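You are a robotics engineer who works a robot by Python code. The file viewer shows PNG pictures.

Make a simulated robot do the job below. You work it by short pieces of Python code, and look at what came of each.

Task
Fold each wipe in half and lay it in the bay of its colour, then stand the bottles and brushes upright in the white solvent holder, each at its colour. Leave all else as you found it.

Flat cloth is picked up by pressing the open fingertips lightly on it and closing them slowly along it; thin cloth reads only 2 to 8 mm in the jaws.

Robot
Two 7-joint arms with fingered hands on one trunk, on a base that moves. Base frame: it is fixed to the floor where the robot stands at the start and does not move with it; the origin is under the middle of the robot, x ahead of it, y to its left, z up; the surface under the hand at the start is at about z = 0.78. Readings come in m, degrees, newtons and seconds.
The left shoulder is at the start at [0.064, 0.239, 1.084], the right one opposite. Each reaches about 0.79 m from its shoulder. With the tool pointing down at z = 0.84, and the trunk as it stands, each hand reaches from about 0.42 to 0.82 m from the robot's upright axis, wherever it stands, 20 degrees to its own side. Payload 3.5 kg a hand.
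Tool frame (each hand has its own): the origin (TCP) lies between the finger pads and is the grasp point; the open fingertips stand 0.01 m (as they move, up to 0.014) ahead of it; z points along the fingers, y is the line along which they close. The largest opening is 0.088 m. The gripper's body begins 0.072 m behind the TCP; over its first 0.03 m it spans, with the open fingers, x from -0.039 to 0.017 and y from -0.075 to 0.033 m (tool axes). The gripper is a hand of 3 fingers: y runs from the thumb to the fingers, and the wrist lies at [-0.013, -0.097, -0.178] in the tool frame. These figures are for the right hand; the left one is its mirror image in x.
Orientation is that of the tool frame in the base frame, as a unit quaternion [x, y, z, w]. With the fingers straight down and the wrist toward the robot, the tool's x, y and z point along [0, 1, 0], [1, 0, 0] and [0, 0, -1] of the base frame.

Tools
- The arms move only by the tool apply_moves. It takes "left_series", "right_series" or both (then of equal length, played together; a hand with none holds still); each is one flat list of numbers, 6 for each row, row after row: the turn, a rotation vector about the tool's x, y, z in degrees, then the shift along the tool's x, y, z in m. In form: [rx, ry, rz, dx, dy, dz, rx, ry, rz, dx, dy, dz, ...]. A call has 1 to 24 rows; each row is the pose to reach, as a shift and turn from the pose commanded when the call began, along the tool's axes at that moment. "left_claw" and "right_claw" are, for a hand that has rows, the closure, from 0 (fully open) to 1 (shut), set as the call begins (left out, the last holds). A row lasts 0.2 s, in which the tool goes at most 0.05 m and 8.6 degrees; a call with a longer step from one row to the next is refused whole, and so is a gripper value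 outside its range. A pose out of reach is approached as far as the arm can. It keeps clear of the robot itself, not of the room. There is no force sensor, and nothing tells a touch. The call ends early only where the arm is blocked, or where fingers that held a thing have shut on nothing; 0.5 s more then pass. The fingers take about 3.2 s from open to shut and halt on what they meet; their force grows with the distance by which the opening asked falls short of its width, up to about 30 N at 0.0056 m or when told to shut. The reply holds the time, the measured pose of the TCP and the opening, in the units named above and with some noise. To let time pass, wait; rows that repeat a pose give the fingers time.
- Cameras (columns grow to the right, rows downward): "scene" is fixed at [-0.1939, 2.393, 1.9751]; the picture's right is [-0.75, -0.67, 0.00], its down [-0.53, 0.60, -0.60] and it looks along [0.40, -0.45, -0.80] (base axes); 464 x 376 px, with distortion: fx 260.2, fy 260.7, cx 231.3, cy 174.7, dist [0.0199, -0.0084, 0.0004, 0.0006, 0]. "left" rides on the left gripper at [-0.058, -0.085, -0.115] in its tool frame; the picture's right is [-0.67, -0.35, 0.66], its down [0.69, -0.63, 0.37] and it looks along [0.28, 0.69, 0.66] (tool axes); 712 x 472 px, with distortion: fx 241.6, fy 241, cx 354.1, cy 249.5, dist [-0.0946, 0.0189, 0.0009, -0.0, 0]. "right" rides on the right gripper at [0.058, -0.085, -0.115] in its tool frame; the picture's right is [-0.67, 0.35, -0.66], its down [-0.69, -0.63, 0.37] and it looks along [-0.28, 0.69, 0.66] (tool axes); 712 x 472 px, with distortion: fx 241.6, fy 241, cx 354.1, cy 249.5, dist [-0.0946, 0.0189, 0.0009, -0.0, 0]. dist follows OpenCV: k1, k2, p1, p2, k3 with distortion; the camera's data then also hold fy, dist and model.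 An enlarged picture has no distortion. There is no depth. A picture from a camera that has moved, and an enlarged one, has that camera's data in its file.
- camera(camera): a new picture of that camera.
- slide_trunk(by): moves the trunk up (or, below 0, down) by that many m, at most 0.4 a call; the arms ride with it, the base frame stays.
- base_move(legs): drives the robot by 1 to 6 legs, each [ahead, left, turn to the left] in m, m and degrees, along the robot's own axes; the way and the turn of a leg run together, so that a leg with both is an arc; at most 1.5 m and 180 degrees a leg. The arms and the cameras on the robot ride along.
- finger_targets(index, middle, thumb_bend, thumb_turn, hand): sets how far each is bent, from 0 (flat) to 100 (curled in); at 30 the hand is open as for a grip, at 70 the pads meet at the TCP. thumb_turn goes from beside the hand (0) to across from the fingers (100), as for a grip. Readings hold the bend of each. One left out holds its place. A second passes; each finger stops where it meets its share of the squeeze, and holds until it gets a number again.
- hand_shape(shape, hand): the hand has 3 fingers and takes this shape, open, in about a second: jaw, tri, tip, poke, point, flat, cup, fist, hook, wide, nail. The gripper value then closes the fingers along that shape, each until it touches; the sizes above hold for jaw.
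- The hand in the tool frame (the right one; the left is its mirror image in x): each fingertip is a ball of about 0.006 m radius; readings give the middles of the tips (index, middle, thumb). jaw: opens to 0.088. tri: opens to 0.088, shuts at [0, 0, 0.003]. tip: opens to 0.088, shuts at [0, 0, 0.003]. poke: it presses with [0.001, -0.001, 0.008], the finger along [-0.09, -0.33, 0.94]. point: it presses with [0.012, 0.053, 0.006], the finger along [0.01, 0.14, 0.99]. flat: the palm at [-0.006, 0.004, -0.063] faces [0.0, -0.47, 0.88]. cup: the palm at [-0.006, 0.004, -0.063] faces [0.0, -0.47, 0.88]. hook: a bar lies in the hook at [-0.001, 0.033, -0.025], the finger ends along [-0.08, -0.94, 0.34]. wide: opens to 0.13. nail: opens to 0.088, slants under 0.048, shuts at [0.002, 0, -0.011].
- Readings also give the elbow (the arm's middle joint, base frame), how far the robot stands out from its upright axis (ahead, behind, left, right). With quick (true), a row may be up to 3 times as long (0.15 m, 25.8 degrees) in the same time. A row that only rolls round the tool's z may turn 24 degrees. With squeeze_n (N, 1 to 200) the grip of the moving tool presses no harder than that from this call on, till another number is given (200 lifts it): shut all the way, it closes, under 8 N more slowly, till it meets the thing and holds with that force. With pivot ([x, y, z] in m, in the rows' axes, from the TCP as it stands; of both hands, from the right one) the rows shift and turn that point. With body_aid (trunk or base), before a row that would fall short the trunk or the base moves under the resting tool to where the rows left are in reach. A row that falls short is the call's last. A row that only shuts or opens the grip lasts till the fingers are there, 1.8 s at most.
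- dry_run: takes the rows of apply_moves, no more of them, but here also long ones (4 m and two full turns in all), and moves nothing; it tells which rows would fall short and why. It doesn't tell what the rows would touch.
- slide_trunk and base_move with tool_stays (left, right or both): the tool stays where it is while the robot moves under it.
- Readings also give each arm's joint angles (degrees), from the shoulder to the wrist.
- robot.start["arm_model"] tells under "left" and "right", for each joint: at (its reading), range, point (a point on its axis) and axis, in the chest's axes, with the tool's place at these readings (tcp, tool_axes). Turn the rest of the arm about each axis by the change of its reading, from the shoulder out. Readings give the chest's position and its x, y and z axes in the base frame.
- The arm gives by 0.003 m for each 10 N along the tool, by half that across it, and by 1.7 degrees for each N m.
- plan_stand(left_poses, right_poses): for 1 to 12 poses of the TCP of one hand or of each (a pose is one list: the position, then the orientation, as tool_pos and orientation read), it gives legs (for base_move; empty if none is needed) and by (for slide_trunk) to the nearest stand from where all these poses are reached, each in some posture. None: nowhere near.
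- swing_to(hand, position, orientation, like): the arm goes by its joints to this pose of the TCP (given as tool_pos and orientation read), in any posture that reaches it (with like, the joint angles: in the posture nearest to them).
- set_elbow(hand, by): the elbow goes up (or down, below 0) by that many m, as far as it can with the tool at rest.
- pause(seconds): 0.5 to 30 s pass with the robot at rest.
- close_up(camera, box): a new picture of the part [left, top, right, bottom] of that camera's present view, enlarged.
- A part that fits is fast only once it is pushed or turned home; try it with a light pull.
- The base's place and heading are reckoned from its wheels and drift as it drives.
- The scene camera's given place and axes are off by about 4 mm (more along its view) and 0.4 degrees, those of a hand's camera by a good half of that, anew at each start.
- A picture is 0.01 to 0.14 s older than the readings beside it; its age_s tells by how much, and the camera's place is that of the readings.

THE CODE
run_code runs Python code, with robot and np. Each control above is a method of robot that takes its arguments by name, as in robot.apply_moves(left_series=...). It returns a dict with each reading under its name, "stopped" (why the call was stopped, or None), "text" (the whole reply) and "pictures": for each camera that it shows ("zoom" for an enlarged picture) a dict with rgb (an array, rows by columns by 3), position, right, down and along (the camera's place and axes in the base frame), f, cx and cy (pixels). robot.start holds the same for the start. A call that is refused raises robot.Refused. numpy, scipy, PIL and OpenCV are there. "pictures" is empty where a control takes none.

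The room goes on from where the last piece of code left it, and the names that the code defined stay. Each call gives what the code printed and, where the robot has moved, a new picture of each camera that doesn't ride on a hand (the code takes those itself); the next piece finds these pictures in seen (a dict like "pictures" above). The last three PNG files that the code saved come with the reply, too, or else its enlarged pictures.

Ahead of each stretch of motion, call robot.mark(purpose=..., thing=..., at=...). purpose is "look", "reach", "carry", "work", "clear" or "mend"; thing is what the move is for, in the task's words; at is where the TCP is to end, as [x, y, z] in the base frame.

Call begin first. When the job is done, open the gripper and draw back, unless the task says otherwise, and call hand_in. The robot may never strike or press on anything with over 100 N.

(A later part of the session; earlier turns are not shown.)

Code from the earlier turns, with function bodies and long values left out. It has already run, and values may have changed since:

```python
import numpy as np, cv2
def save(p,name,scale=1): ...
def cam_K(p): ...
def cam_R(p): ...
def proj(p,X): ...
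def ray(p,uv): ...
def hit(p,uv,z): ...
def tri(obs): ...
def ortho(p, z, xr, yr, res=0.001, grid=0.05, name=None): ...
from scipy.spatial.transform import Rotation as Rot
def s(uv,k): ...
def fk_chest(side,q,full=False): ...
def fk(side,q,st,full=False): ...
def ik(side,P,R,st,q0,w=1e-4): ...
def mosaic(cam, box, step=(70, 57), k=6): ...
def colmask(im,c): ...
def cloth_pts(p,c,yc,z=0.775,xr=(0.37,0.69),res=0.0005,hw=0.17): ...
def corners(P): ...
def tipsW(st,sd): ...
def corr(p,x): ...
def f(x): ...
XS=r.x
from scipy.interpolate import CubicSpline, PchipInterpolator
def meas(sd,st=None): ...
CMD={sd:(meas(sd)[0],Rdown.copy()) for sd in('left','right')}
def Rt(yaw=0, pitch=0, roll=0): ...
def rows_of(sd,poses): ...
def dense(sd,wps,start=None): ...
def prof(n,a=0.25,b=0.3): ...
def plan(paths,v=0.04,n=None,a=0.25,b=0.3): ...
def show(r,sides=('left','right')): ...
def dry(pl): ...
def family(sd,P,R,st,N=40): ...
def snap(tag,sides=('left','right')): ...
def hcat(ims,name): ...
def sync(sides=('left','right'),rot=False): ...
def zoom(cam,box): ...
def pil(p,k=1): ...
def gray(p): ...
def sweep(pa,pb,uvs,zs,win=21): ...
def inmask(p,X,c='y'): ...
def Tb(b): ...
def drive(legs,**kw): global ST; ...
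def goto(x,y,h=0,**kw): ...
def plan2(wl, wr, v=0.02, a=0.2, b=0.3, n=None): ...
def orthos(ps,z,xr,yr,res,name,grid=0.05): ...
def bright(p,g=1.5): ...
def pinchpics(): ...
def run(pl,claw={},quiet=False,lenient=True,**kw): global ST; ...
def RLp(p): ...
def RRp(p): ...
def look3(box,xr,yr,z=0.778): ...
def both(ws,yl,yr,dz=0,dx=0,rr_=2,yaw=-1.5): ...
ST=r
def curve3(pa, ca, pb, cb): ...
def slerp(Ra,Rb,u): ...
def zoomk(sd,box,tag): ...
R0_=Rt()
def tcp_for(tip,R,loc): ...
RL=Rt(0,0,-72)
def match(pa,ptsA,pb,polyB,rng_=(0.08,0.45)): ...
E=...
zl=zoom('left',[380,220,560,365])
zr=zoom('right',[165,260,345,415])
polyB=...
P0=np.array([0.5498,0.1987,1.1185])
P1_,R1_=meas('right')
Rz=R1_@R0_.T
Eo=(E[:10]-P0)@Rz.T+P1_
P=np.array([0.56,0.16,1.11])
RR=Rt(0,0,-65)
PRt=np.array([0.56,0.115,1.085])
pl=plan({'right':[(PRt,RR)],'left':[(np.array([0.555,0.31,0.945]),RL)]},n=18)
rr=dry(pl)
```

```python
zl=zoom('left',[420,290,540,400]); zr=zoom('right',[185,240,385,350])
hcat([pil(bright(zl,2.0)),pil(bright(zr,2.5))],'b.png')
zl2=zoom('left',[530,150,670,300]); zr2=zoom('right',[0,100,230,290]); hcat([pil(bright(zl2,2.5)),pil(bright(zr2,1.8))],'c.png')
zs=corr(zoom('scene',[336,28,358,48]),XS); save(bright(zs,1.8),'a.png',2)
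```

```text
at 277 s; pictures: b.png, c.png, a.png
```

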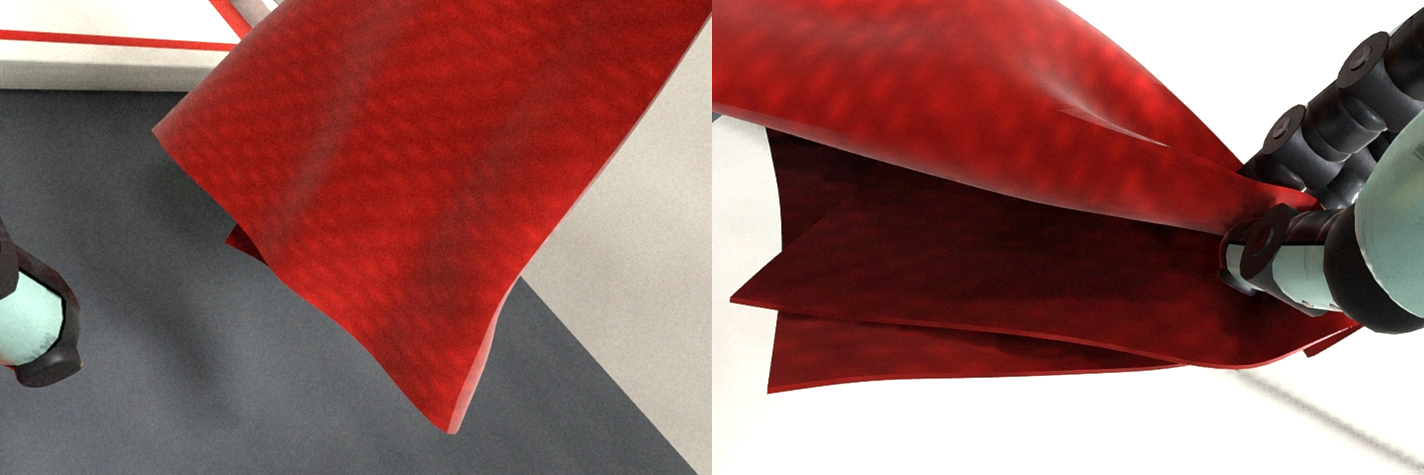

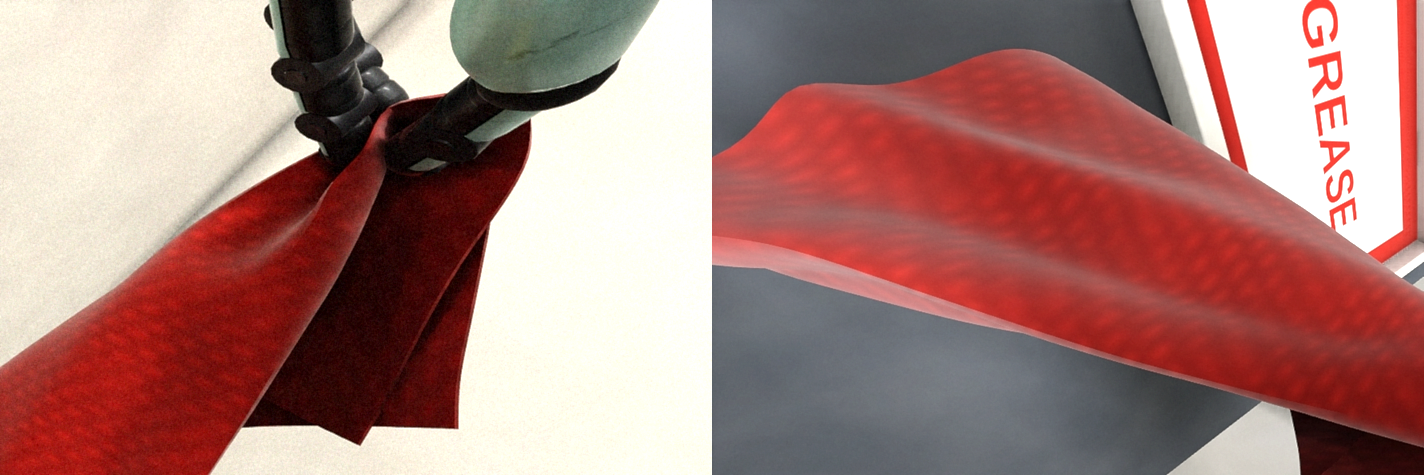

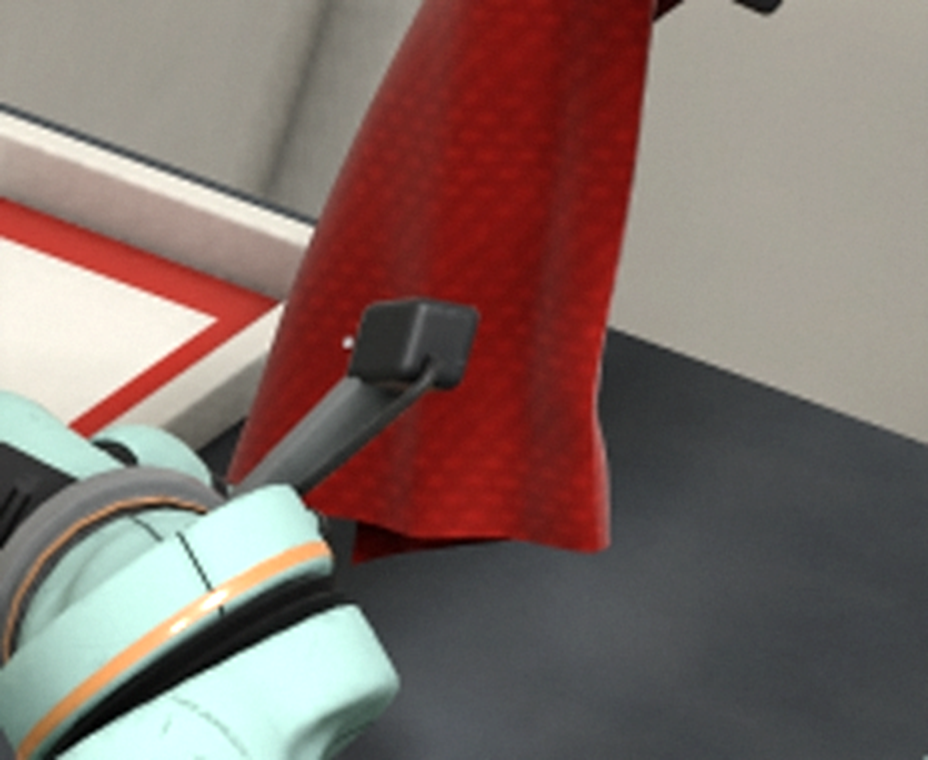

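```python
PR,RRm=meas('right')
for nm,u,v in (('near corner',(360,444),(731-712,300)),('far corner',(458,428),(768-712,393))):
    X,e=tri([(zl2,u),(zr,v)]); print(nm,X.round(4),(X-PR).round(4),np.round(e,4))
def shifted(st,bx,by,dch=(0,0,0),pitch=0):
    s2=dict(st); b=st['robot x, y, heading']
    s2['chest position']=(np.array(st['chest position'])+[bx-b[0],by-b[1],0]+np.array(dch)).tolist()
    if pitch:
        C=np.array(st['chest axes']).T; s2['chest axes']=(Rot.from_euler('y',pitch,degrees=True).as_matrix()@C).T.tolist()
    return s2
def track(sd,poses,st,q0=None,verbose=True,nsub=6):
    q=np.array(ST[sd+'_joint angles'] if q0 is None else q0,float); Pp,Rp_=fk(sd,q,st)
    for P,R in poses:
        emax=0
        for t in np.linspace(0,1,nsub+1)[1:]:
            Ri=Rp_@Rot.from_rotvec(t*Rot.from_matrix(Rp_.T@R).as_rotvec()).as_matrix()
            q,e=ik(sd,Pp+t*(np.array(P)-Pp),Ri,st,q); emax=max(emax,e)
        Pp,Rp_=np.array(P),R
        if verbose: print(' ',sd,np.round(P,3),q.round(0),'e',round(e,4),round(emax,4),'elb',fk(sd,q,st,True)[2][3].round(2))
    return q
for rr_ in (-50,-35):
  print('roll',rr_)
  qr=track('right',[((0.53,0.27,1.08),Rt(90,0,rr_))],ST)
  st2=shifted(ST,0.13,0.0)
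  track('right',[((0.745,-0.19,1.0),Rt(90,0,rr_)),((0.745,-0.05,0.91),Rt(90,-10,rr_)),((0.745,0.09,0.805),Rt(90,-20,rr_))],st2,qr)
ql=track('left',[((0.60,0.36,1.05),Rt(-30,0,-50)),((0.57,0.27,1.01),Rt(-90,0,-40)),((0.60,0.27,1.1),Rt(-90,0,10))],ST)
track('left',[((0.815,-0.19,1.02),Rt(-90,15,15)),((0.815,-0.04,0.92),Rt(-90,15,15)),((0.815,0.11,0.805),Rt(-90,20,15))],st2,ql)
```

```text
near corner [0.5093 0.0962 1.0087] [-0.0511 -0.0178 -0.0745] [0.002 0.002]
far corner [0.4994 0.1019 1.0261] [-0.061  -0.0121 -0.0571] [0.002 0.002]
roll -50
  right [0.53 0.27 1.08] [ 165.   68. -128.  143. -144.   31. -148.] e 0.0 0.0055 elb [ 0.32 -0.06  1.34]
  right [ 0.745 -0.19   1.   ] [ 138.   74. -137.  108. -149.   -6. -156.] e 0.0 0.0 elb [ 0.4  -0.42  1.26]
  right [ 0.745 -0.05   0.91 ] [ 119.   50. -116.  107. -163.   35. -156.] e 0.0 0.0 elb [ 0.5  -0.33  1.2 ]
  right [0.745 0.09  0.805] [ 110.   14. -113.   78. -157.   52. -162.] e 0.0 0.0 elb [ 0.53 -0.16  1.11]
roll -35
  right [0.53 0.27 1.08] [ 169.   65. -134.  135. -102.   16. -171.] e 0.0082 0.0082 elb [ 0.31 -0.05  1.36]
  right [ 0.745 -0.19   1.   ] [ 144.   65. -146.   97. -161.  -26. -118.] e 0.0 0.0162 elb [ 0.42 -0.38  1.29]
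  right [ 0.745 -0.05   0.91 ] [ 138.   36. -142.   97. -161.    2. -114.] e 0.0 0.0 elb [ 0.48 -0.25  1.27]
  right [0.745 0.09  0.805] [ 127.    2. -141.   68.  -93.   16. -169.] e 0.0 0.0 elb [ 0.49 -0.09  1.17]
  left [0.6  0.36 1.05] [ 80.  65. -48. 107. 126. -55.  56.] e 0.0 0.0 elb [0.42 0.76 1.09]
  left [0.57 0.27 1.01] [  93.   27.  -51.   64.  161. -110.   19.] e 0.0 0.0 elb [0.5  0.57 1.07]
  left [0.6  0.27 1.1 ] [ 100.   34.  -41.   89.  124. -101.   15.] e 0.0 0.0 elb [0.5  0.59 1.12]
  left [ 0.815 -0.19   1.02 ] [115.   1. -79.  11. 158. -62. -59.] e 0.0306 0.0306 elb [0.5  0.09 1.13]
  left [ 0.815 -0.04   0.92 ] [102.   7. -28.   3. 119. -83. -71.] e 0.0077 0.0216 elb [0.52 0.15 1.1 ]
  left [0.815 0.11  0.805] [ 86.  18.  -2.   3. 107. -92. -89.] e 0.0014 0.0114 elb [0.52 0.24 1.03]
at 277 s; pictures: none, as the robot has not moved
```

```python
print('RIGHT')
for P in ((0.60,0.22,1.10),(0.52,0.18,1.10)):
  for ypr in ((-100,0,0),(-130,0,0),(-130,-20,10),(-160,-30,0),(-180,-30,0),(-180,-40,-20)):
    print(ypr,end='');track('right',[(P,Rt(*ypr))],ST,nsub=12) if ypr[0]>-120 else track('right',[(P,Rt(ypr[0],ypr[1],ypr[2]))],ST,q0=track('right',[(P,Rt(-80,0,0))],ST,verbose=False,nsub=12),nsub=12)
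print('LEFT')
for P in ((0.56,0.25,1.02),(0.60,0.35,1.02)):
  for ypr in ((30,0,-72),(50,0,-72),(70,0,-72),(90,0,-72)):
    print(ypr,end='');track('left',[(P,Rt(*ypr))],ST,nsub=10)
```

```text
RIGHT
(-100, 0, 0)  right [0.6  0.22 1.1 ] [ 157.   26. -136.   76.  -85.  126.  -82.] e 0.0 0.0 elb [0.39 0.14 1.34]
(-130, 0, 0)  right [0.6  0.22 1.1 ] [ 149.   26. -135.   63.  -91.  151.  -76.] e 0.0 0.0 elb [0.42 0.14 1.31]
(-130, -20, 10)  right [0.6  0.22 1.1 ] [ 148.   44. -114.   87.  -89.  120.  -33.] e 0.0 0.0 elb [0.41 0.05 1.33]
(-160, -30, 0)  right [0.6  0.22 1.1 ] [ 145.   52. -110.   89.  -76.  108.   -0.] e 0.0 0.0 elb [0.41 0.01 1.32]
(-180, -30, 0)  right [0.6  0.22 1.1 ] [ 143.   51. -107.   88.  -76.  108.   21.] e 0.0 0.0 elb [0.42 0.01 1.31]
(-180, -40, -20)  right [0.6  0.22 1.1 ] [138.  67. -99. 103. -70.  82.  35.] e 0.0 0.0 elb [ 0.39 -0.07  1.28]
(-100, 0, 0)  right [0.52 0.18 1.1 ] [ 160.   44. -124.  102.  -92.  129.  -67.] e 0.0 0.0 elb [0.36 0.05 1.36]
(-130, 0, 0)  right [0.52 0.18 1.1 ] [ 152.   45. -120.   93.  -92.  144.  -52.] e 0.0 0.0 elb [0.4  0.04 1.34]
(-130, -20, 10)  right [0.52 0.18 1.1 ] [144.  60. -98. 110. -98. 129. -23.] e 0.0 0.0 elb [ 0.39 -0.03  1.31]
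(-160, -30, 0)  right [0.52 0.18 1.1 ] [139.  68. -92. 111. -85. 115.  11.] e 0.0 0.0 elb [ 0.39 -0.07  1.29]
(-180, -30, 0)  right [0.52 0.18 1.1 ] [140.  67. -94. 110. -81. 111.  32.] e 0.0 0.0 elb [ 0.39 -0.07  1.29]
(-180, -40, -20)  right [0.52 0.18 1.1 ] [135.  82. -88. 122. -74.  87.  42.] e 0.0 0.0 elb [ 0.35 -0.13  1.26]
LEFT
(30, 0, -72)  left [0.56 0.25 1.02] [  52.   10.  -43.  134.   24. -113.  156.] e 0.0 0.0 elb [0.39 0.55 0.86]
(50, 0, -72)  left [0.56 0.25 1.02] [  46.   -8.  -47.  126.   -0. -125.  157.] e 0.0 0.0 elb [0.35 0.46 0.84]
(70, 0, -72)  left [0.56 0.25 1.02] [  43.  -22.  -48.  111.  -21. -131.  164.] e 0.0 0.0 elb [0.31 0.4  0.85]
(90, 0, -72)  left [0.56 0.25 1.02] [  45.  -22.  -48.  104.  -28. -137.  171.] e 0.0385 0.0385 elb [0.31 0.4  0.85]
(30, 0, -72)  left [0.6  0.35 1.02] [ 50.  36. -33. 139.  36. -97. 156.] e 0.0 0.0 elb [0.39 0.68 0.9 ]
(50, 0, -72)  left [0.6  0.35 1.02] [  47.   13.  -36.  137.   19. -124.  160.] e 0.0 0.0 elb [0.38 0.57 0.84]
(70, 0, -72)  left [0.6  0.35 1.02] [  45.   -5.  -38.  126.   -7. -132.  160.] e 0.0 0.0 elb [0.35 0.48 0.83]
(90, 0, -72)  left [0.6  0.35 1.02] [  46.  -18.  -36.  110.  -25. -138.  169.] e 0.0 0.0 elb [0.33 0.42 0.85]
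at 277 s; pictures: none, as the robot has not moved
```

```python
RR=Rt(-160,-25,0); PRt=np.array([0.56,0.165,1.10])
# piecewise path, since the turn is large
def chain(sd,wps,step=0.04,astep=8.0,n=None,a=0.2,b=0.25):
    P0,R0=CMD[sd]; Ps=[np.array(P0,float)];Rs=[R0]
    for P,R in wps: Ps.append(np.array(P,float)); Rs.append(Rs[-1] if R is None else R)
    from scipy.spatial.transform import RotationSpline
    d=[max(np.linalg.norm(Ps[i+1]-Ps[i])/step,np.degrees(Rot.from_matrix(Rs[i].T@Rs[i+1]).magnitude())/astep)+1e-4 for i in range(len(Ps)-1)]
    t=np.r_[0,np.cumsum(d)]; tt=np.linspace(0,t[-1],600)
    Pd=PchipInterpolator(t,np.array(Ps))(tt)
    if len(Ps)>2: Rd=RotationSpline(t,Rot.from_matrix(np.array(Rs)))(tt)
    else:
        from scipy.spatial.transform import Slerp
        Rd=Slerp(t,Rot.from_matrix(np.array(Rs)))(tt)
    ds=np.maximum(np.linalg.norm(np.diff(Pd,axis=0),axis=1)/step,np.degrees((Rd[:-1].inv()*Rd[1:]).magnitude())/astep)+1e-9
    sv=np.r_[0,np.cumsum(ds)]
    if n is None:
        n=1
        while sv[-1]*np.diff(np.r_[0,prof(n,a,b)]).max()>1: n+=1
    idx=np.interp(prof(n,a,b)*sv[-1],sv,np.arange(600))
    out=[]
    for f in idx:
        i=min(int(f),598);w=f-i
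        out.append((Pd[i]*(1-w)+Pd[i+1]*w,(Rd[i]*Rot.from_rotvec(w*(Rd[i].inv()*Rd[i+1]).as_rotvec())).as_matrix()))
    return out
pr=chain('right',[((0.56,0.135,1.10),Rt(-70,-8,-20)),(PRt,RR)],astep=8.4,a=0.1,b=0.15)
n=len(pr);print(n)
pl={'right':pr,'left':chain('left',[((0.565,0.315,1.02),Rt(10,0,-75))],n=n)}
rr=robot.dry_run(**{sd+'_series':rows_of(sd,ps[1::2]) for sd,ps in pl.items()});print(rr['text'])
```

```text
25
every row is in reach
left fingertips at the last pose, as now bent (base frame): [[0.614, 0.321, 1.023], [0.614, 0.324, 1.009], [0.516, 0.306, 1.018]]
right fingertips at the last pose, as now bent (base frame): [[0.56, 0.158, 1.093], [0.55, 0.17, 1.092], [0.568, 0.167, 1.099]]
at 277 s; pictures: scene
```

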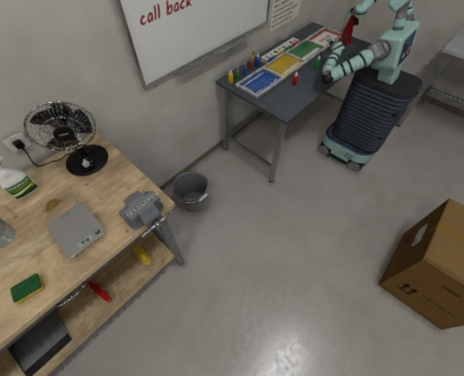

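```python
pr=chain('right',[((0.56,0.135,1.10),Rt(-70,-8,-20)),(PRt,RR)],astep=8.4,a=0.08,b=0.12,n=24)
Rs=[CMD['right'][1]]+[x[1] for x in pr]; mx=max(np.degrees(Rot.from_matrix(Rs[i].T@Rs[i+1]).magnitude()) for i in range(24)); print(mx)
if mx>8.55: pr=chain('right',[((0.56,0.135,1.10),Rt(-70,-8,-20)),(PRt,RR)],astep=8.0,a=0.12,b=0.2)
pl={'right':pr,'left':chain('left',[((0.565,0.315,1.02),Rt(10,0,-75))],n=len(pr))}
robot.mark(purpose='mend',thing='red wipe (show its corners to the left hand)',at=PRt.tolist())
r=run(pl,claw={'left':0.5})
h=snap('p')
zs=corr(zoom('scene',[325,8,375,56]),XS); save(bright(zs),'a.png',2)
hcat([pil(bright(h['left'])),pil(bright(h['right']))],'b.png')
```

```text
8.291814417975738
t 282.0 stopped: None base [0.1021, 0.3151, 0.8]
right [0.5603 0.1639 1.0985] err [ 0.3 -1.1 -1.5] [ 0.4  0.  -0.1] w 0.0003 q [132.5, 64.8, -90.4, 99.9, -93.6, 127.1, -2.2] elb [0.408, -0.061, 1.272]
   tips [[0.0054, 0.0035, 0.0038], [-0.0097, 0.0089, 0.0025], [-0.0011, -0.0082, 0.0031]] [70.0, 67.0, 70.0, 100.0]
left [0.5654 0.3154 1.019 ] err [ 0.4  0.4 -1. ] [-0.2 -0.3 -0.2] w 0.0434 q [51.5, 46.3, -37.1, 139.0, 38.1, -67.1, 145.7] elb [0.389, 0.727, 0.931]
   tips [[-0.005, 0.0283, 0.0027], [0.0092, 0.0275, 0.0023], [0.0002, -0.0287, 0.0017]] [50.0, 50.0, 50.0, 100.0]
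at 282 s; pictures: scene, a.png, b.png
```

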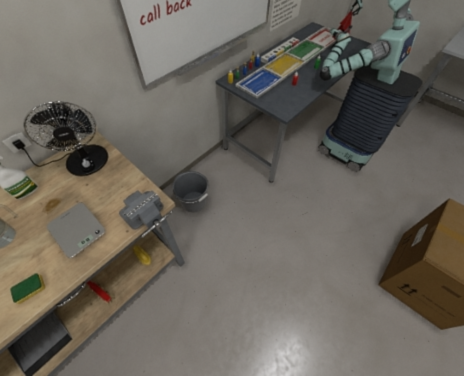

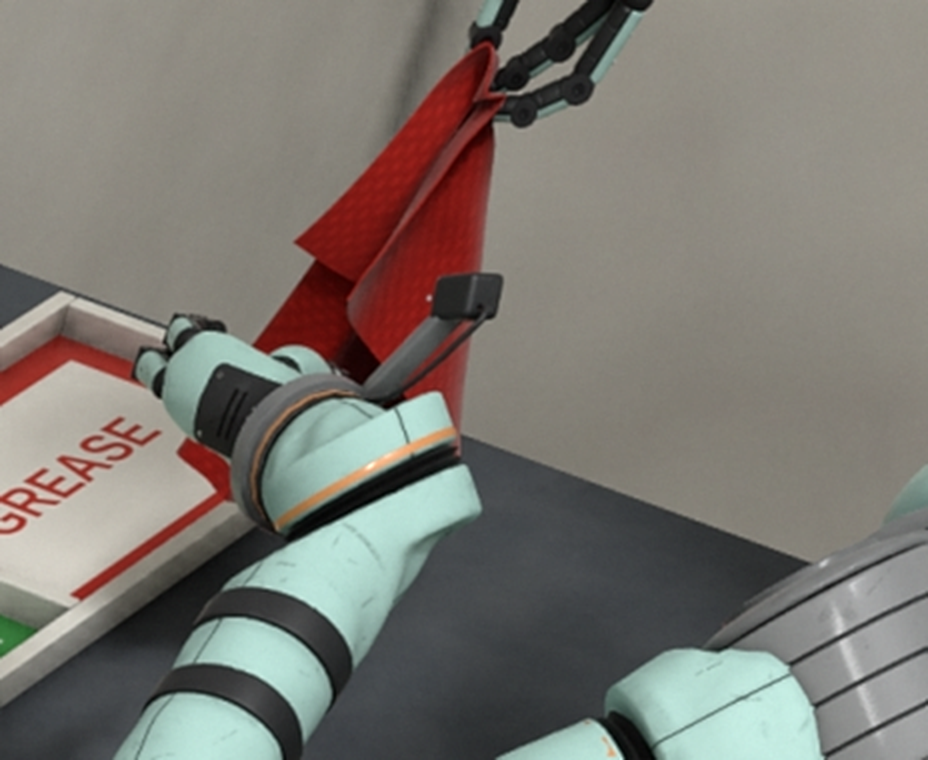

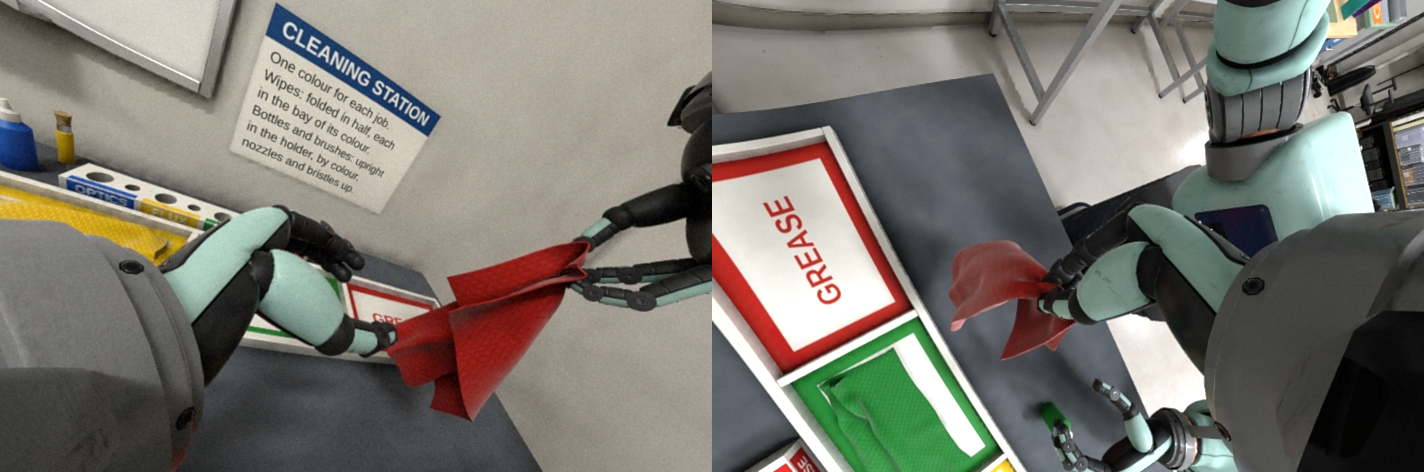

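```python
zl=zoom('left',[380,230,610,430]); zr=zoom('right',[225,230,385,380])
hcat([pil(bright(zl,1.8)),pil(bright(zr,2.0))],'b.png')
zs=corr(zoom('scene',[336,8,358,34]),XS); save(bright(zs,1.8),'a.png',2)
```

```text
at 284 s; pictures: b.png, a.png
```

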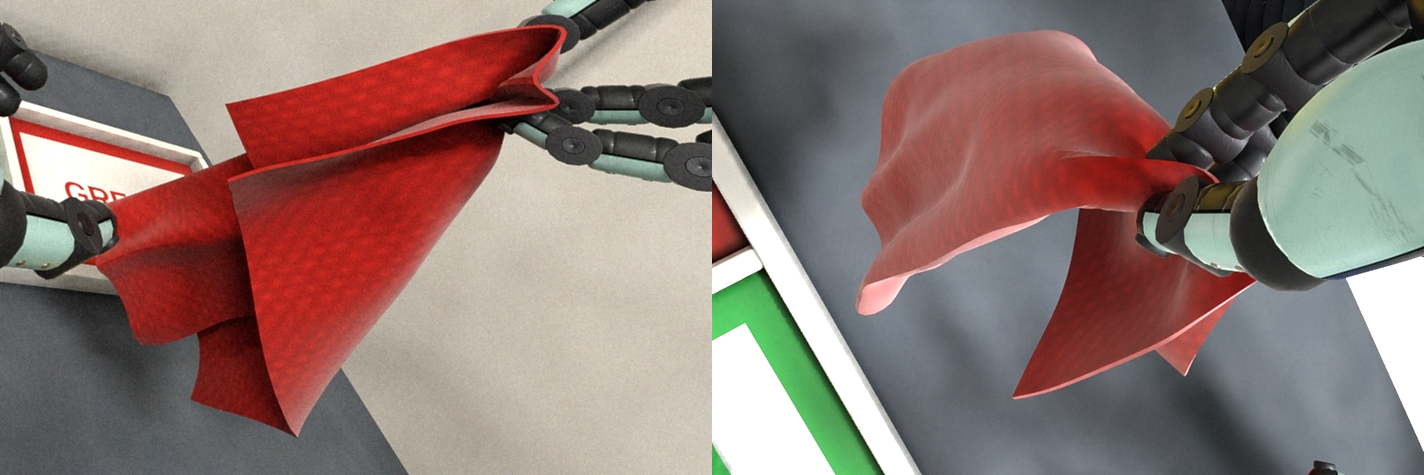

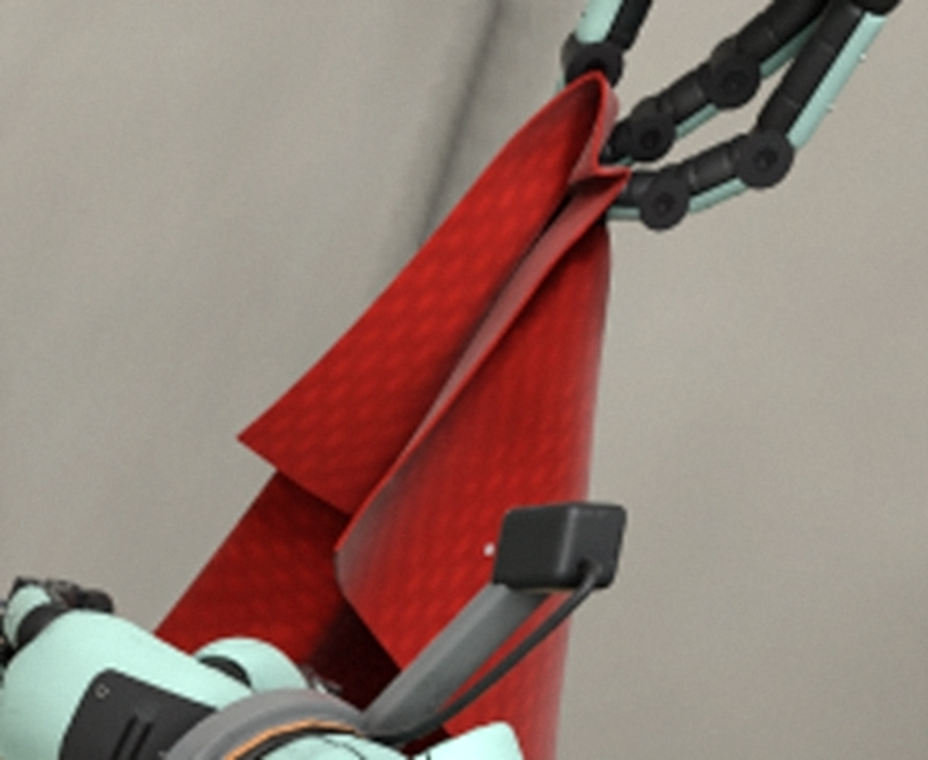

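```python
N,e=tri([(zl,(227,104)),(zr,(1014-712,398)),(zs,s((238,438),2))]);print('N',N.round(4),np.round(e,4), tri([(zl,(227,104)),(zr,(1014-712,398))]))
F,e=tri([(zl,(230,180)),(zr,(1186-712,375)),(zs,s((335,552),2))]);print('F',F.round(4),np.round(e,4), tri([(zl,(230,180)),(zr,(1186-712,375))]))
print('N right edge');match(zl,[(280,90),(340,75),(400,58)],zr,np.array([(1014,398),(1080,376),(1150,346),(1200,315),(1255,282)])-[712,0],(0.1,0.35))
print('N free edge');match(zl,[(238,135),(250,165)],zr,np.array([(1014,398),(1035,355),(1058,305),(1072,255),(1080,210)])-[712,0],(0.1,0.35))
print('F right edge');match(zl,[(270,170),(310,161)],zr,np.array([(1186,375),(1205,345),(1228,305)])-[712,0],(0.1,0.35))
print('F free edge');match(zl,[(236,205),(241,235)],zr,np.array([(1186,375),(1155,349),(1120,318)])-[712,0],(0.1,0.35))
```

```text
N [0.6112 0.2087 1.025 ] [0.0005 0.0016 0.0018] (array([0.6103, 0.2085, 1.0254]), [0.0007314420813040765, 0.0007314420813043816])
F [0.5651 0.2381 1.0201] [0.0008 0.0019 0.0023] (array([0.5641, 0.2376, 1.0208]), [0.0007604330903199586, 0.0007604330903199013])
N right edge
(280, 90) [0.6009 0.2024 1.0456] px 0.2 [338. 386.] dist from pinch 0.077
(340, 75) [0.5899 0.1972 1.0657] px 0.3 [388. 368.] dist from pinch 0.055
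(400, 58) [0.5816 0.1916 1.0835] px 0.3 [433. 348.] dist from pinch 0.038
N free edge
(238, 135) [0.5993 0.2037 1.0186] px 0.3 [323. 355.] dist from pinch 0.097
(250, 165) [0.5884 0.1984 1.0124] px 0.3 [342. 313.] dist from pinch 0.097
F right edge
(270, 170) [0.5622 0.2295 1.0319] px 0.2 [481. 363.] dist from pinch 0.094
(310, 161) [0.5593 0.2216 1.0423] px 0.3 [493. 346.] dist from pinch 0.081
F free edge
(236, 205) [0.5699 0.2147 1.0048] px 3.1 [408. 318.] dist from pinch 0.107
(241, 235) [0.5605 0.2132 0.9986] px 32.3 [408. 318.] dist from pinch 0.111
at 284 s; pictures: none, as the robot has not moved
```

```python
RL=Rt(3,0,-80); G=np.array([0.5645,0.218,1.0245])
zt=RL[:,2]
pl={'left':chain('left',[(G-0.045*zt,RL),(G,RL)],step=0.022,b=0.4)}
rr=dry(pl)
if 'every row' in rr['text']:
    robot.mark(purpose='reach',thing='red wipe (corner)',at=G.tolist())
    r=run(pl,claw={'left':0.66})
    r=run({'left':[(G,RL)]*6},claw={'left':0.98})
    h=snap('p')
    hcat([pil(bright(zoom('left',[310,230,470,370]),2.0)),pil(bright(zoom('right',[260,290,400,410]),2.2))],'b.png')
    zs=corr(zoom('scene',[334,14,358,38]),XS); save(bright(zs,1.8),'a.png',2)
```

```text
every row is in reach
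left fingertips at the last pose, as now bent (base frame): [[0.593, 0.216, 1.028], [0.593, 0.219, 1.014], [0.536, 0.215, 1.023]]
t 285.7 stopped: None base [0.1021, 0.3151, 0.8]
left [0.5649 0.2185 1.0231] err [ 0.4  0.5 -1.4] [-0.4 -0.1 -0.4] w 0.0283 q [58.0, 30.4, -44.9, 127.6, 30.4, -61.8, 143.7] elb [0.424, 0.645, 0.911]
   tips [[-0.0056, 0.0217, 0.0033], [0.0092, 0.0206, 0.0043], [0.0001, -0.0205, 0.0022]] [57.0, 56.0, 57.0, 100.0]
t 287.9 stopped: None base [0.1021, 0.3151, 0.8]
left [0.5649 0.2185 1.0231] err [ 0.4  0.5 -1.4] [-0.4 -0.1 -0.4] w 0.0 q [58.0, 30.4, -44.9, 127.6, 30.4, -61.8, 143.7] elb [0.424, 0.645, 0.911]
   tips [[-0.0054, 0.0056, 0.0044], [0.0087, 0.0049, 0.0034], [0.0002, -0.006, 0.002]] [70.0, 70.0, 71.0, 100.0]
at 288 s; pictures: scene, b.png, a.png
```

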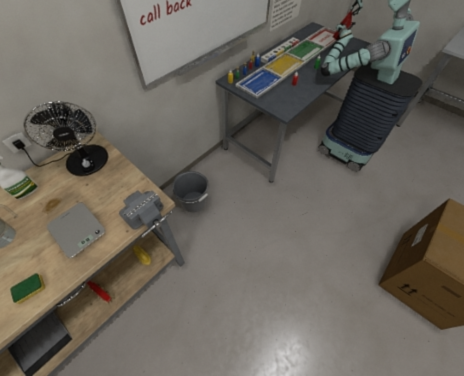

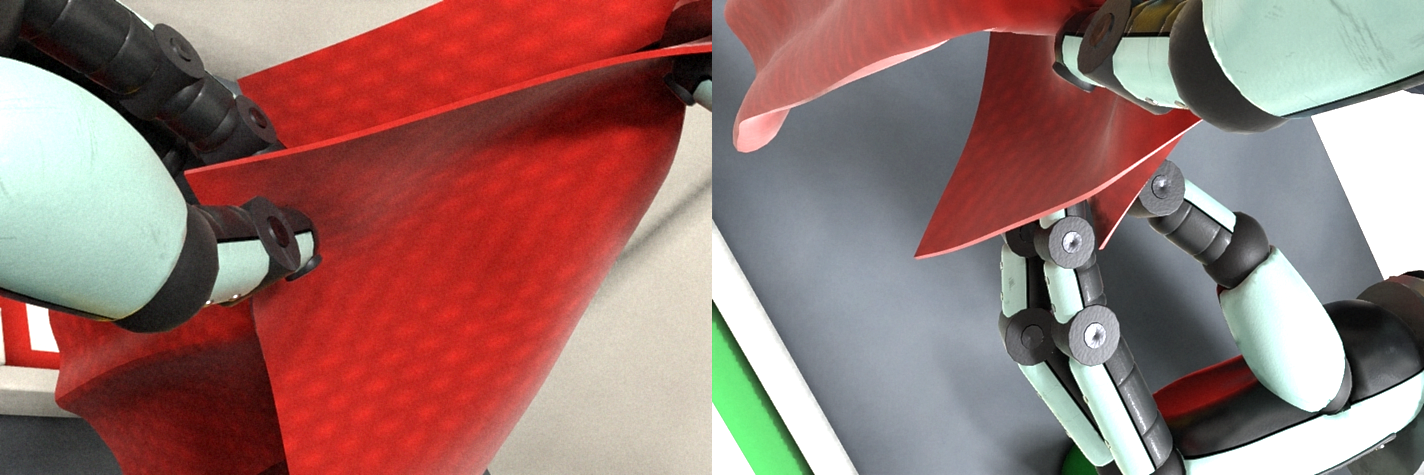

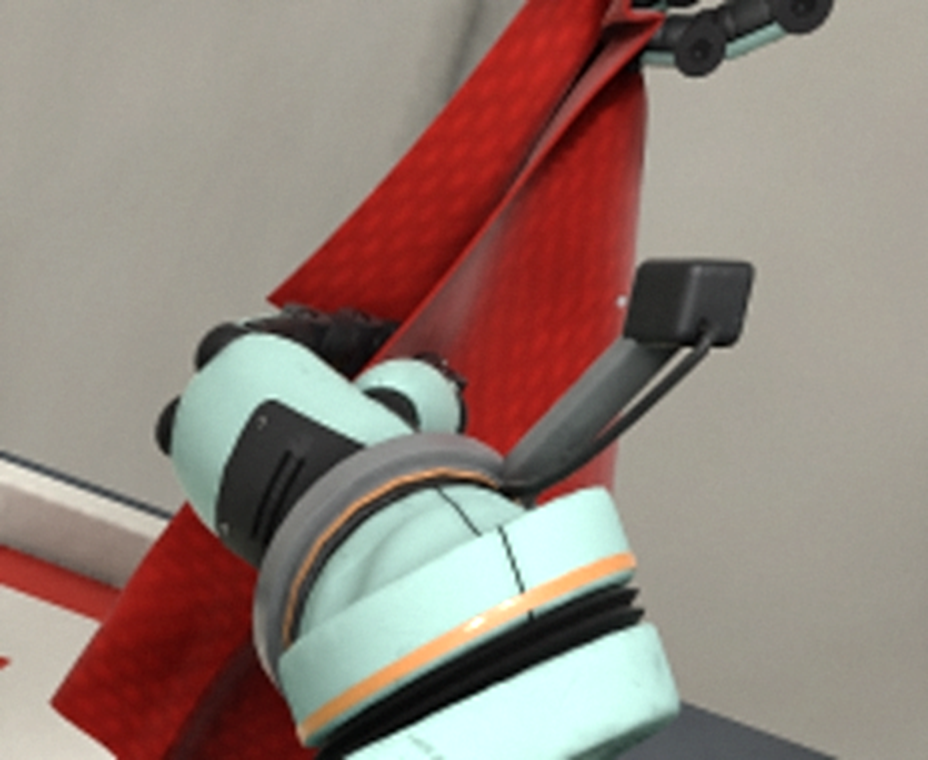

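```python
dP=np.array([0.0,0.04,0.125])
PRt,RR=CMD['right']
pl=plan({'left':[(G+dP,RL)],'right':[(PRt+dP+[0,0.002,-0.002],RR)]},n=8)
rr=dry(pl)
if 'every row' in rr['text']:
    robot.mark(purpose='carry',thing='red wipe (hang it from its corner)',at=(G+dP).tolist())
    r=run(pl,claw={'left':0.99})
    h=snap('p')
    hcat([pil(bright(zoom('left',[310,230,470,370]),2.0)),pil(bright(zoom('right',[260,290,400,410]),2.2))],'b.png')
```

```text
every row is in reach
left fingertips at the last pose, as now bent (base frame): [[0.57, 0.254, 1.153], [0.569, 0.258, 1.139], [0.558, 0.257, 1.148]]
right fingertips at the last pose, as now bent (base frame): [[0.559, 0.2, 1.217], [0.55, 0.212, 1.215], [0.567, 0.209, 1.223]]
t 290.3 stopped: None base [0.102, 0.3151, 0.8]
left [0.5647 0.2596 1.1485] err [ 0.2  1.6 -1. ] [ 0.1 -0.3 -0.3] w 0.0 q [74.3, 40.5, -33.0, 131.0, 57.2, -73.1, 149.5] elb [0.464, 0.671, 1.01]
   tips [[-0.0059, 0.0056, 0.0049], [0.0104, -0.0016, 0.0017], [0.0001, -0.0011, 0.001]] [69.0, 73.0, 74.0, 100.0]
right [0.5601 0.2053 1.2215] err [ 0.1 -1.7 -1.5] [0.4 0.  0.1] w 0.0003 q [150.4, 52.3, -99.9, 75.3, -97.8, 149.8, -25.8] elb [0.385, 0.013, 1.337]
   tips [[0.0054, 0.0035, 0.0038], [-0.0097, 0.0089, 0.0025], [-0.0011, -0.0082, 0.0031]] [70.0, 67.0, 70.0, 100.0]
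at 291 s; pictures: scene, b.png
```

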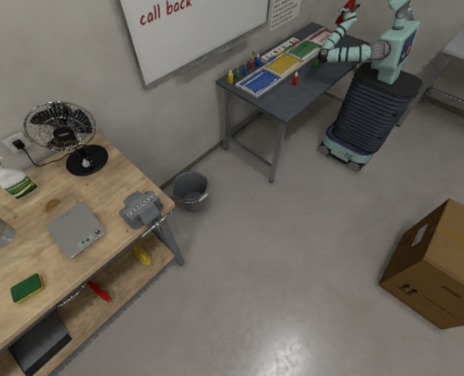

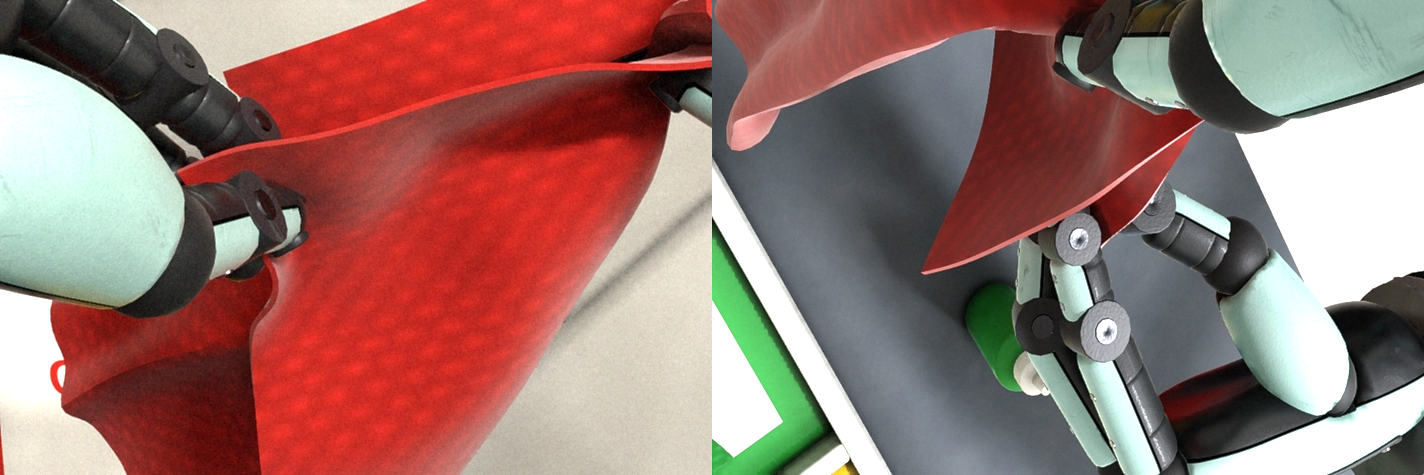

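```python
z1=zoom('left',[325,265,405,345])
r=robot.pause(seconds=1.0); ST=r; show(r,['left'])
z2=zoom('left',[325,265,405,345]); z3=zoom('right',[305,310,375,375])
hcat([pil(bright(z1,2.5)),pil(bright(z2,2.5))],'b.png'); save(bright(z3,2.5),'a.png')
```

```text
t 292.3 stopped: None base [0.1021, 0.3151, 0.8]
left [0.5648 0.2596 1.1483] err [ 0.3  1.6 -1.2] [ 0.1 -0.3 -0.3] w 0.0 q [74.3, 40.4, -33.0, 131.1, 57.2, -73.2, 149.5] elb [0.464, 0.671, 1.009]
   tips [[-0.0059, 0.0056, 0.0049], [0.009, -0.0021, 0.001], [0.0001, -0.0011, 0.001]] [69.0, 73.0, 74.0, 100.0]
at 292 s; pictures: scene, b.png, a.png
```

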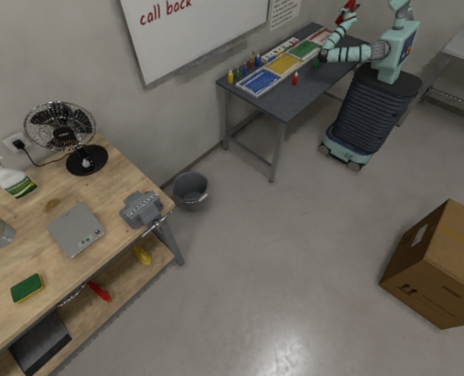

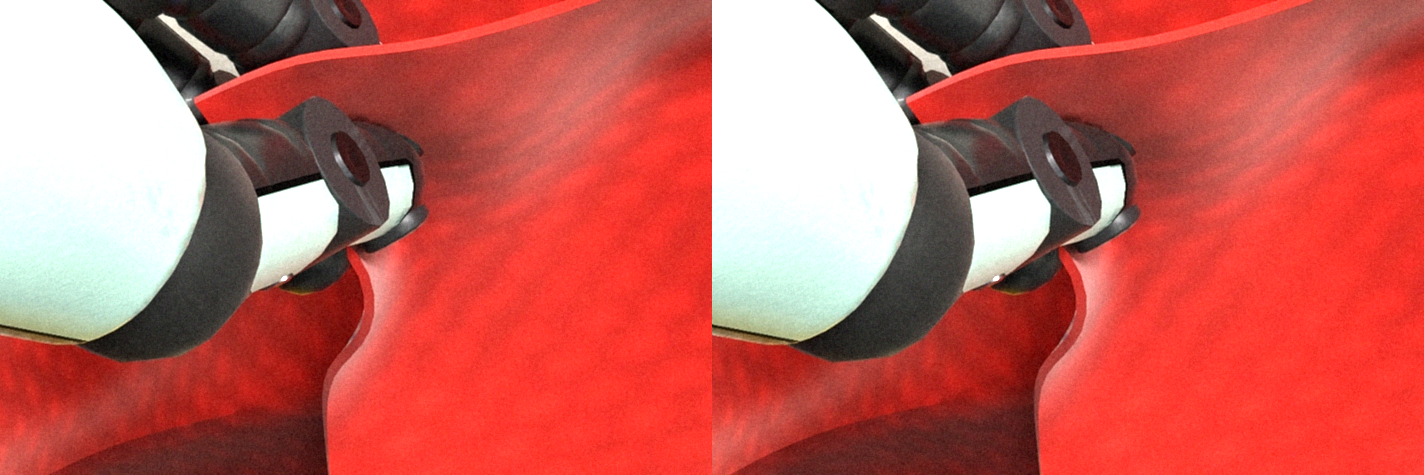

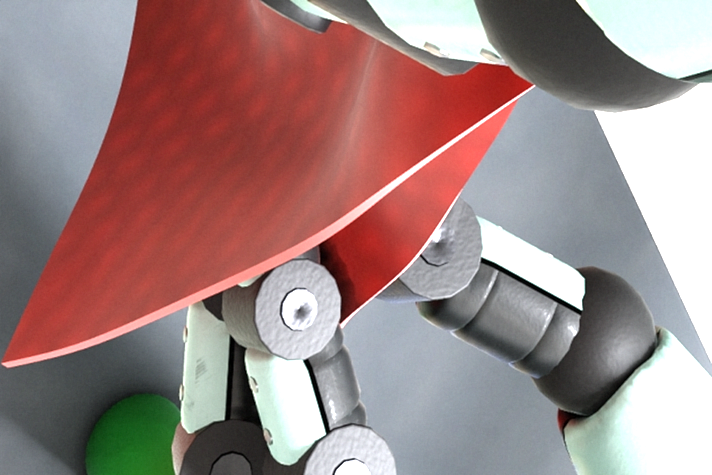

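```python
GL=CMD['left'][0]; PRt,RR=CMD['right']
robot.mark(purpose='clear',thing='red wipe',at=[0.565,0.07,0.98])
P1=GL+[-0.004,-0.08,0.035]; P2=GL+[-0.004,-0.085,0.0]
pl={'right':chain('right',[(P1,RR),(P2,RR)],step=0.022)}
r=run(pl,quiet=True)
pl={'right':[(P2+[0,-0.002*i*i,0.003*i],RR) for i in range(1,6)]}
r=run(pl,claw={'right':0.5},quiet=True)
h=snap('p')
zs=corr(zoom('scene',[320,0,380,60]),XS); save(bright(zs),'a.png',2)
hcat([pil(bright(h['left'])),pil(bright(h['right']))],'b.png'); show(r)
```

```text
t 295.7 stopped: None base [0.1021, 0.3151, 0.8]
left [0.5647 0.259  1.1483] err [ 0.2  1.  -1.2] [ 0.1 -0.2 -0.3] w 0.0 q [74.3, 40.4, -33.0, 131.1, 57.2, -73.1, 149.5] elb [0.464, 0.671, 1.009]
   tips [[-0.0059, 0.0056, 0.0049], [0.009, -0.0021, 0.001], [0.0001, -0.0011, 0.001]] [69.0, 73.0, 74.0, 100.0]
right [0.5602 0.1212 1.1631] err [-0.3 -1.8 -1.4] [ 0.4 -0.1  0. ] w 0.0409 q [143.5, 68.5, -98.3, 92.3, -99.1, 141.3, -21.1] elb [0.374, -0.07, 1.301]
   tips [[0.005, 0.0279, 0.004], [-0.0086, 0.0284, 0.0049], [-0.0003, -0.0282, 0.0029]] [50.0, 50.0, 52.0, 100.0]
at 296 s; pictures: scene, a.png, b.png
```

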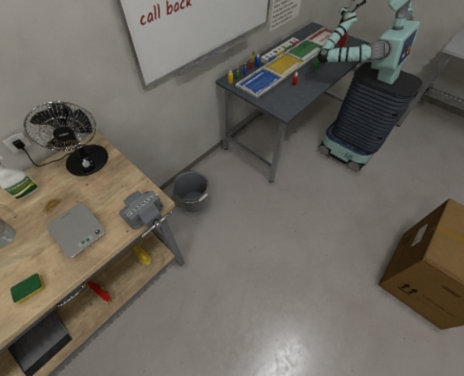

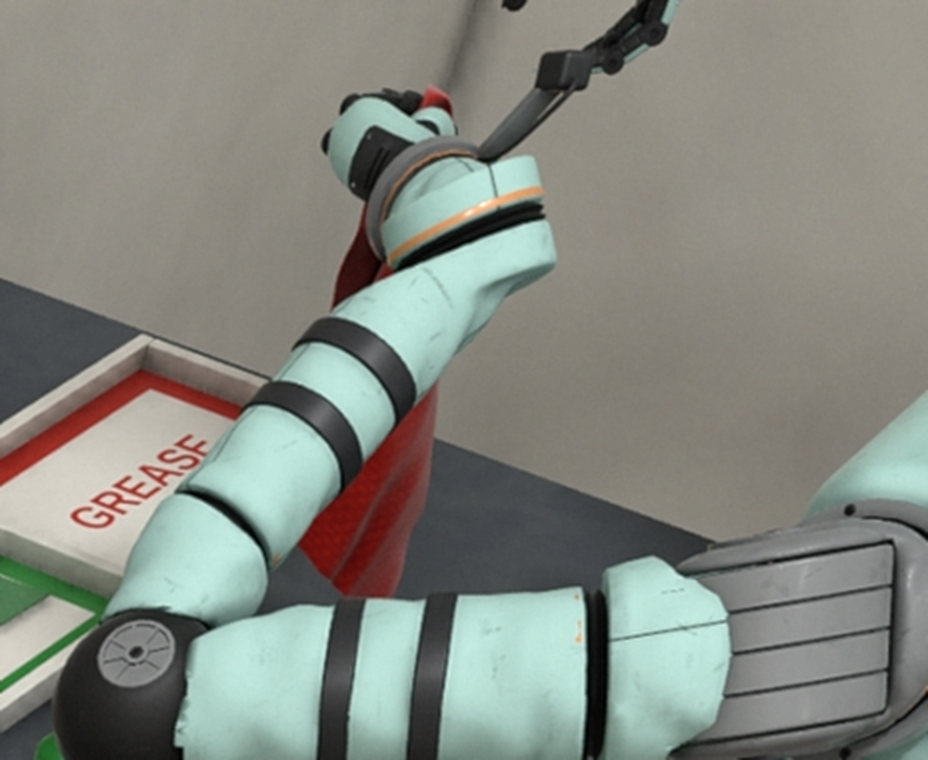

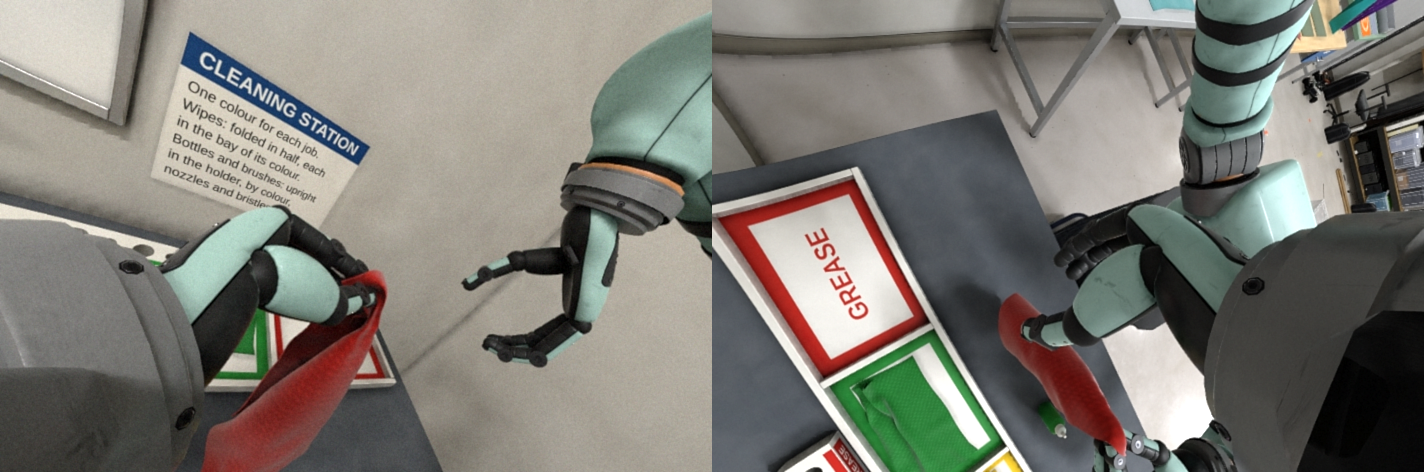

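```python
pr=chain('right',[((0.555,0.09,1.10),Rt(-80,-10,10)),((0.55,0.085,0.98),Rt(0,0,55))],astep=8.4,a=0.1,b=0.15)
print(len(pr))
if len(pr)>24: pr=chain('right',[((0.555,0.09,1.10),Rt(-80,-10,10)),((0.55,0.085,0.98),Rt(0,0,55))],astep=8.4,a=0.1,b=0.15)
rr=robot.dry_run(right_series=rows_of('right',pr[1::2]));print(rr['text'])
if 'every row' in rr['text']:
    robot.mark(purpose='reach',thing='red wipe (second corner)',at=[0.55,0.085,0.98])
    r=run({'right':pr},claw={'right':0.5})
    h=snap('p')
    zs=corr(zoom('scene',[320,0,380,60]),XS); save(bright(zs),'a.png',2)
    hcat([pil(bright(h['left'])),pil(bright(h['right']))],'b.png')
```

```text
23
every row is in reach
right fingertips at the last pose, as now bent (base frame): [[0.579, 0.09, 0.983], [0.578, 0.081, 0.972], [0.523, 0.088, 0.981]]
t 304.6 stopped: None base [0.1021, 0.3151, 0.8]
right [0.5505 0.0846 0.978 ] err [ 0.5 -0.4 -2. ] [ 0.5 -0.3 -0.1] w 0.0409 q [128.7, 113.9, -132.7, 131.6, -39.4, 12.2, -173.0] elb [0.22, -0.209, 1.171]
   tips [[0.005, 0.0279, 0.004], [-0.0086, 0.0284, 0.0049], [-0.0003, -0.0282, 0.0029]] [50.0, 50.0, 52.0, 100.0]
at 305 s; pictures: scene, a.png, b.png
```

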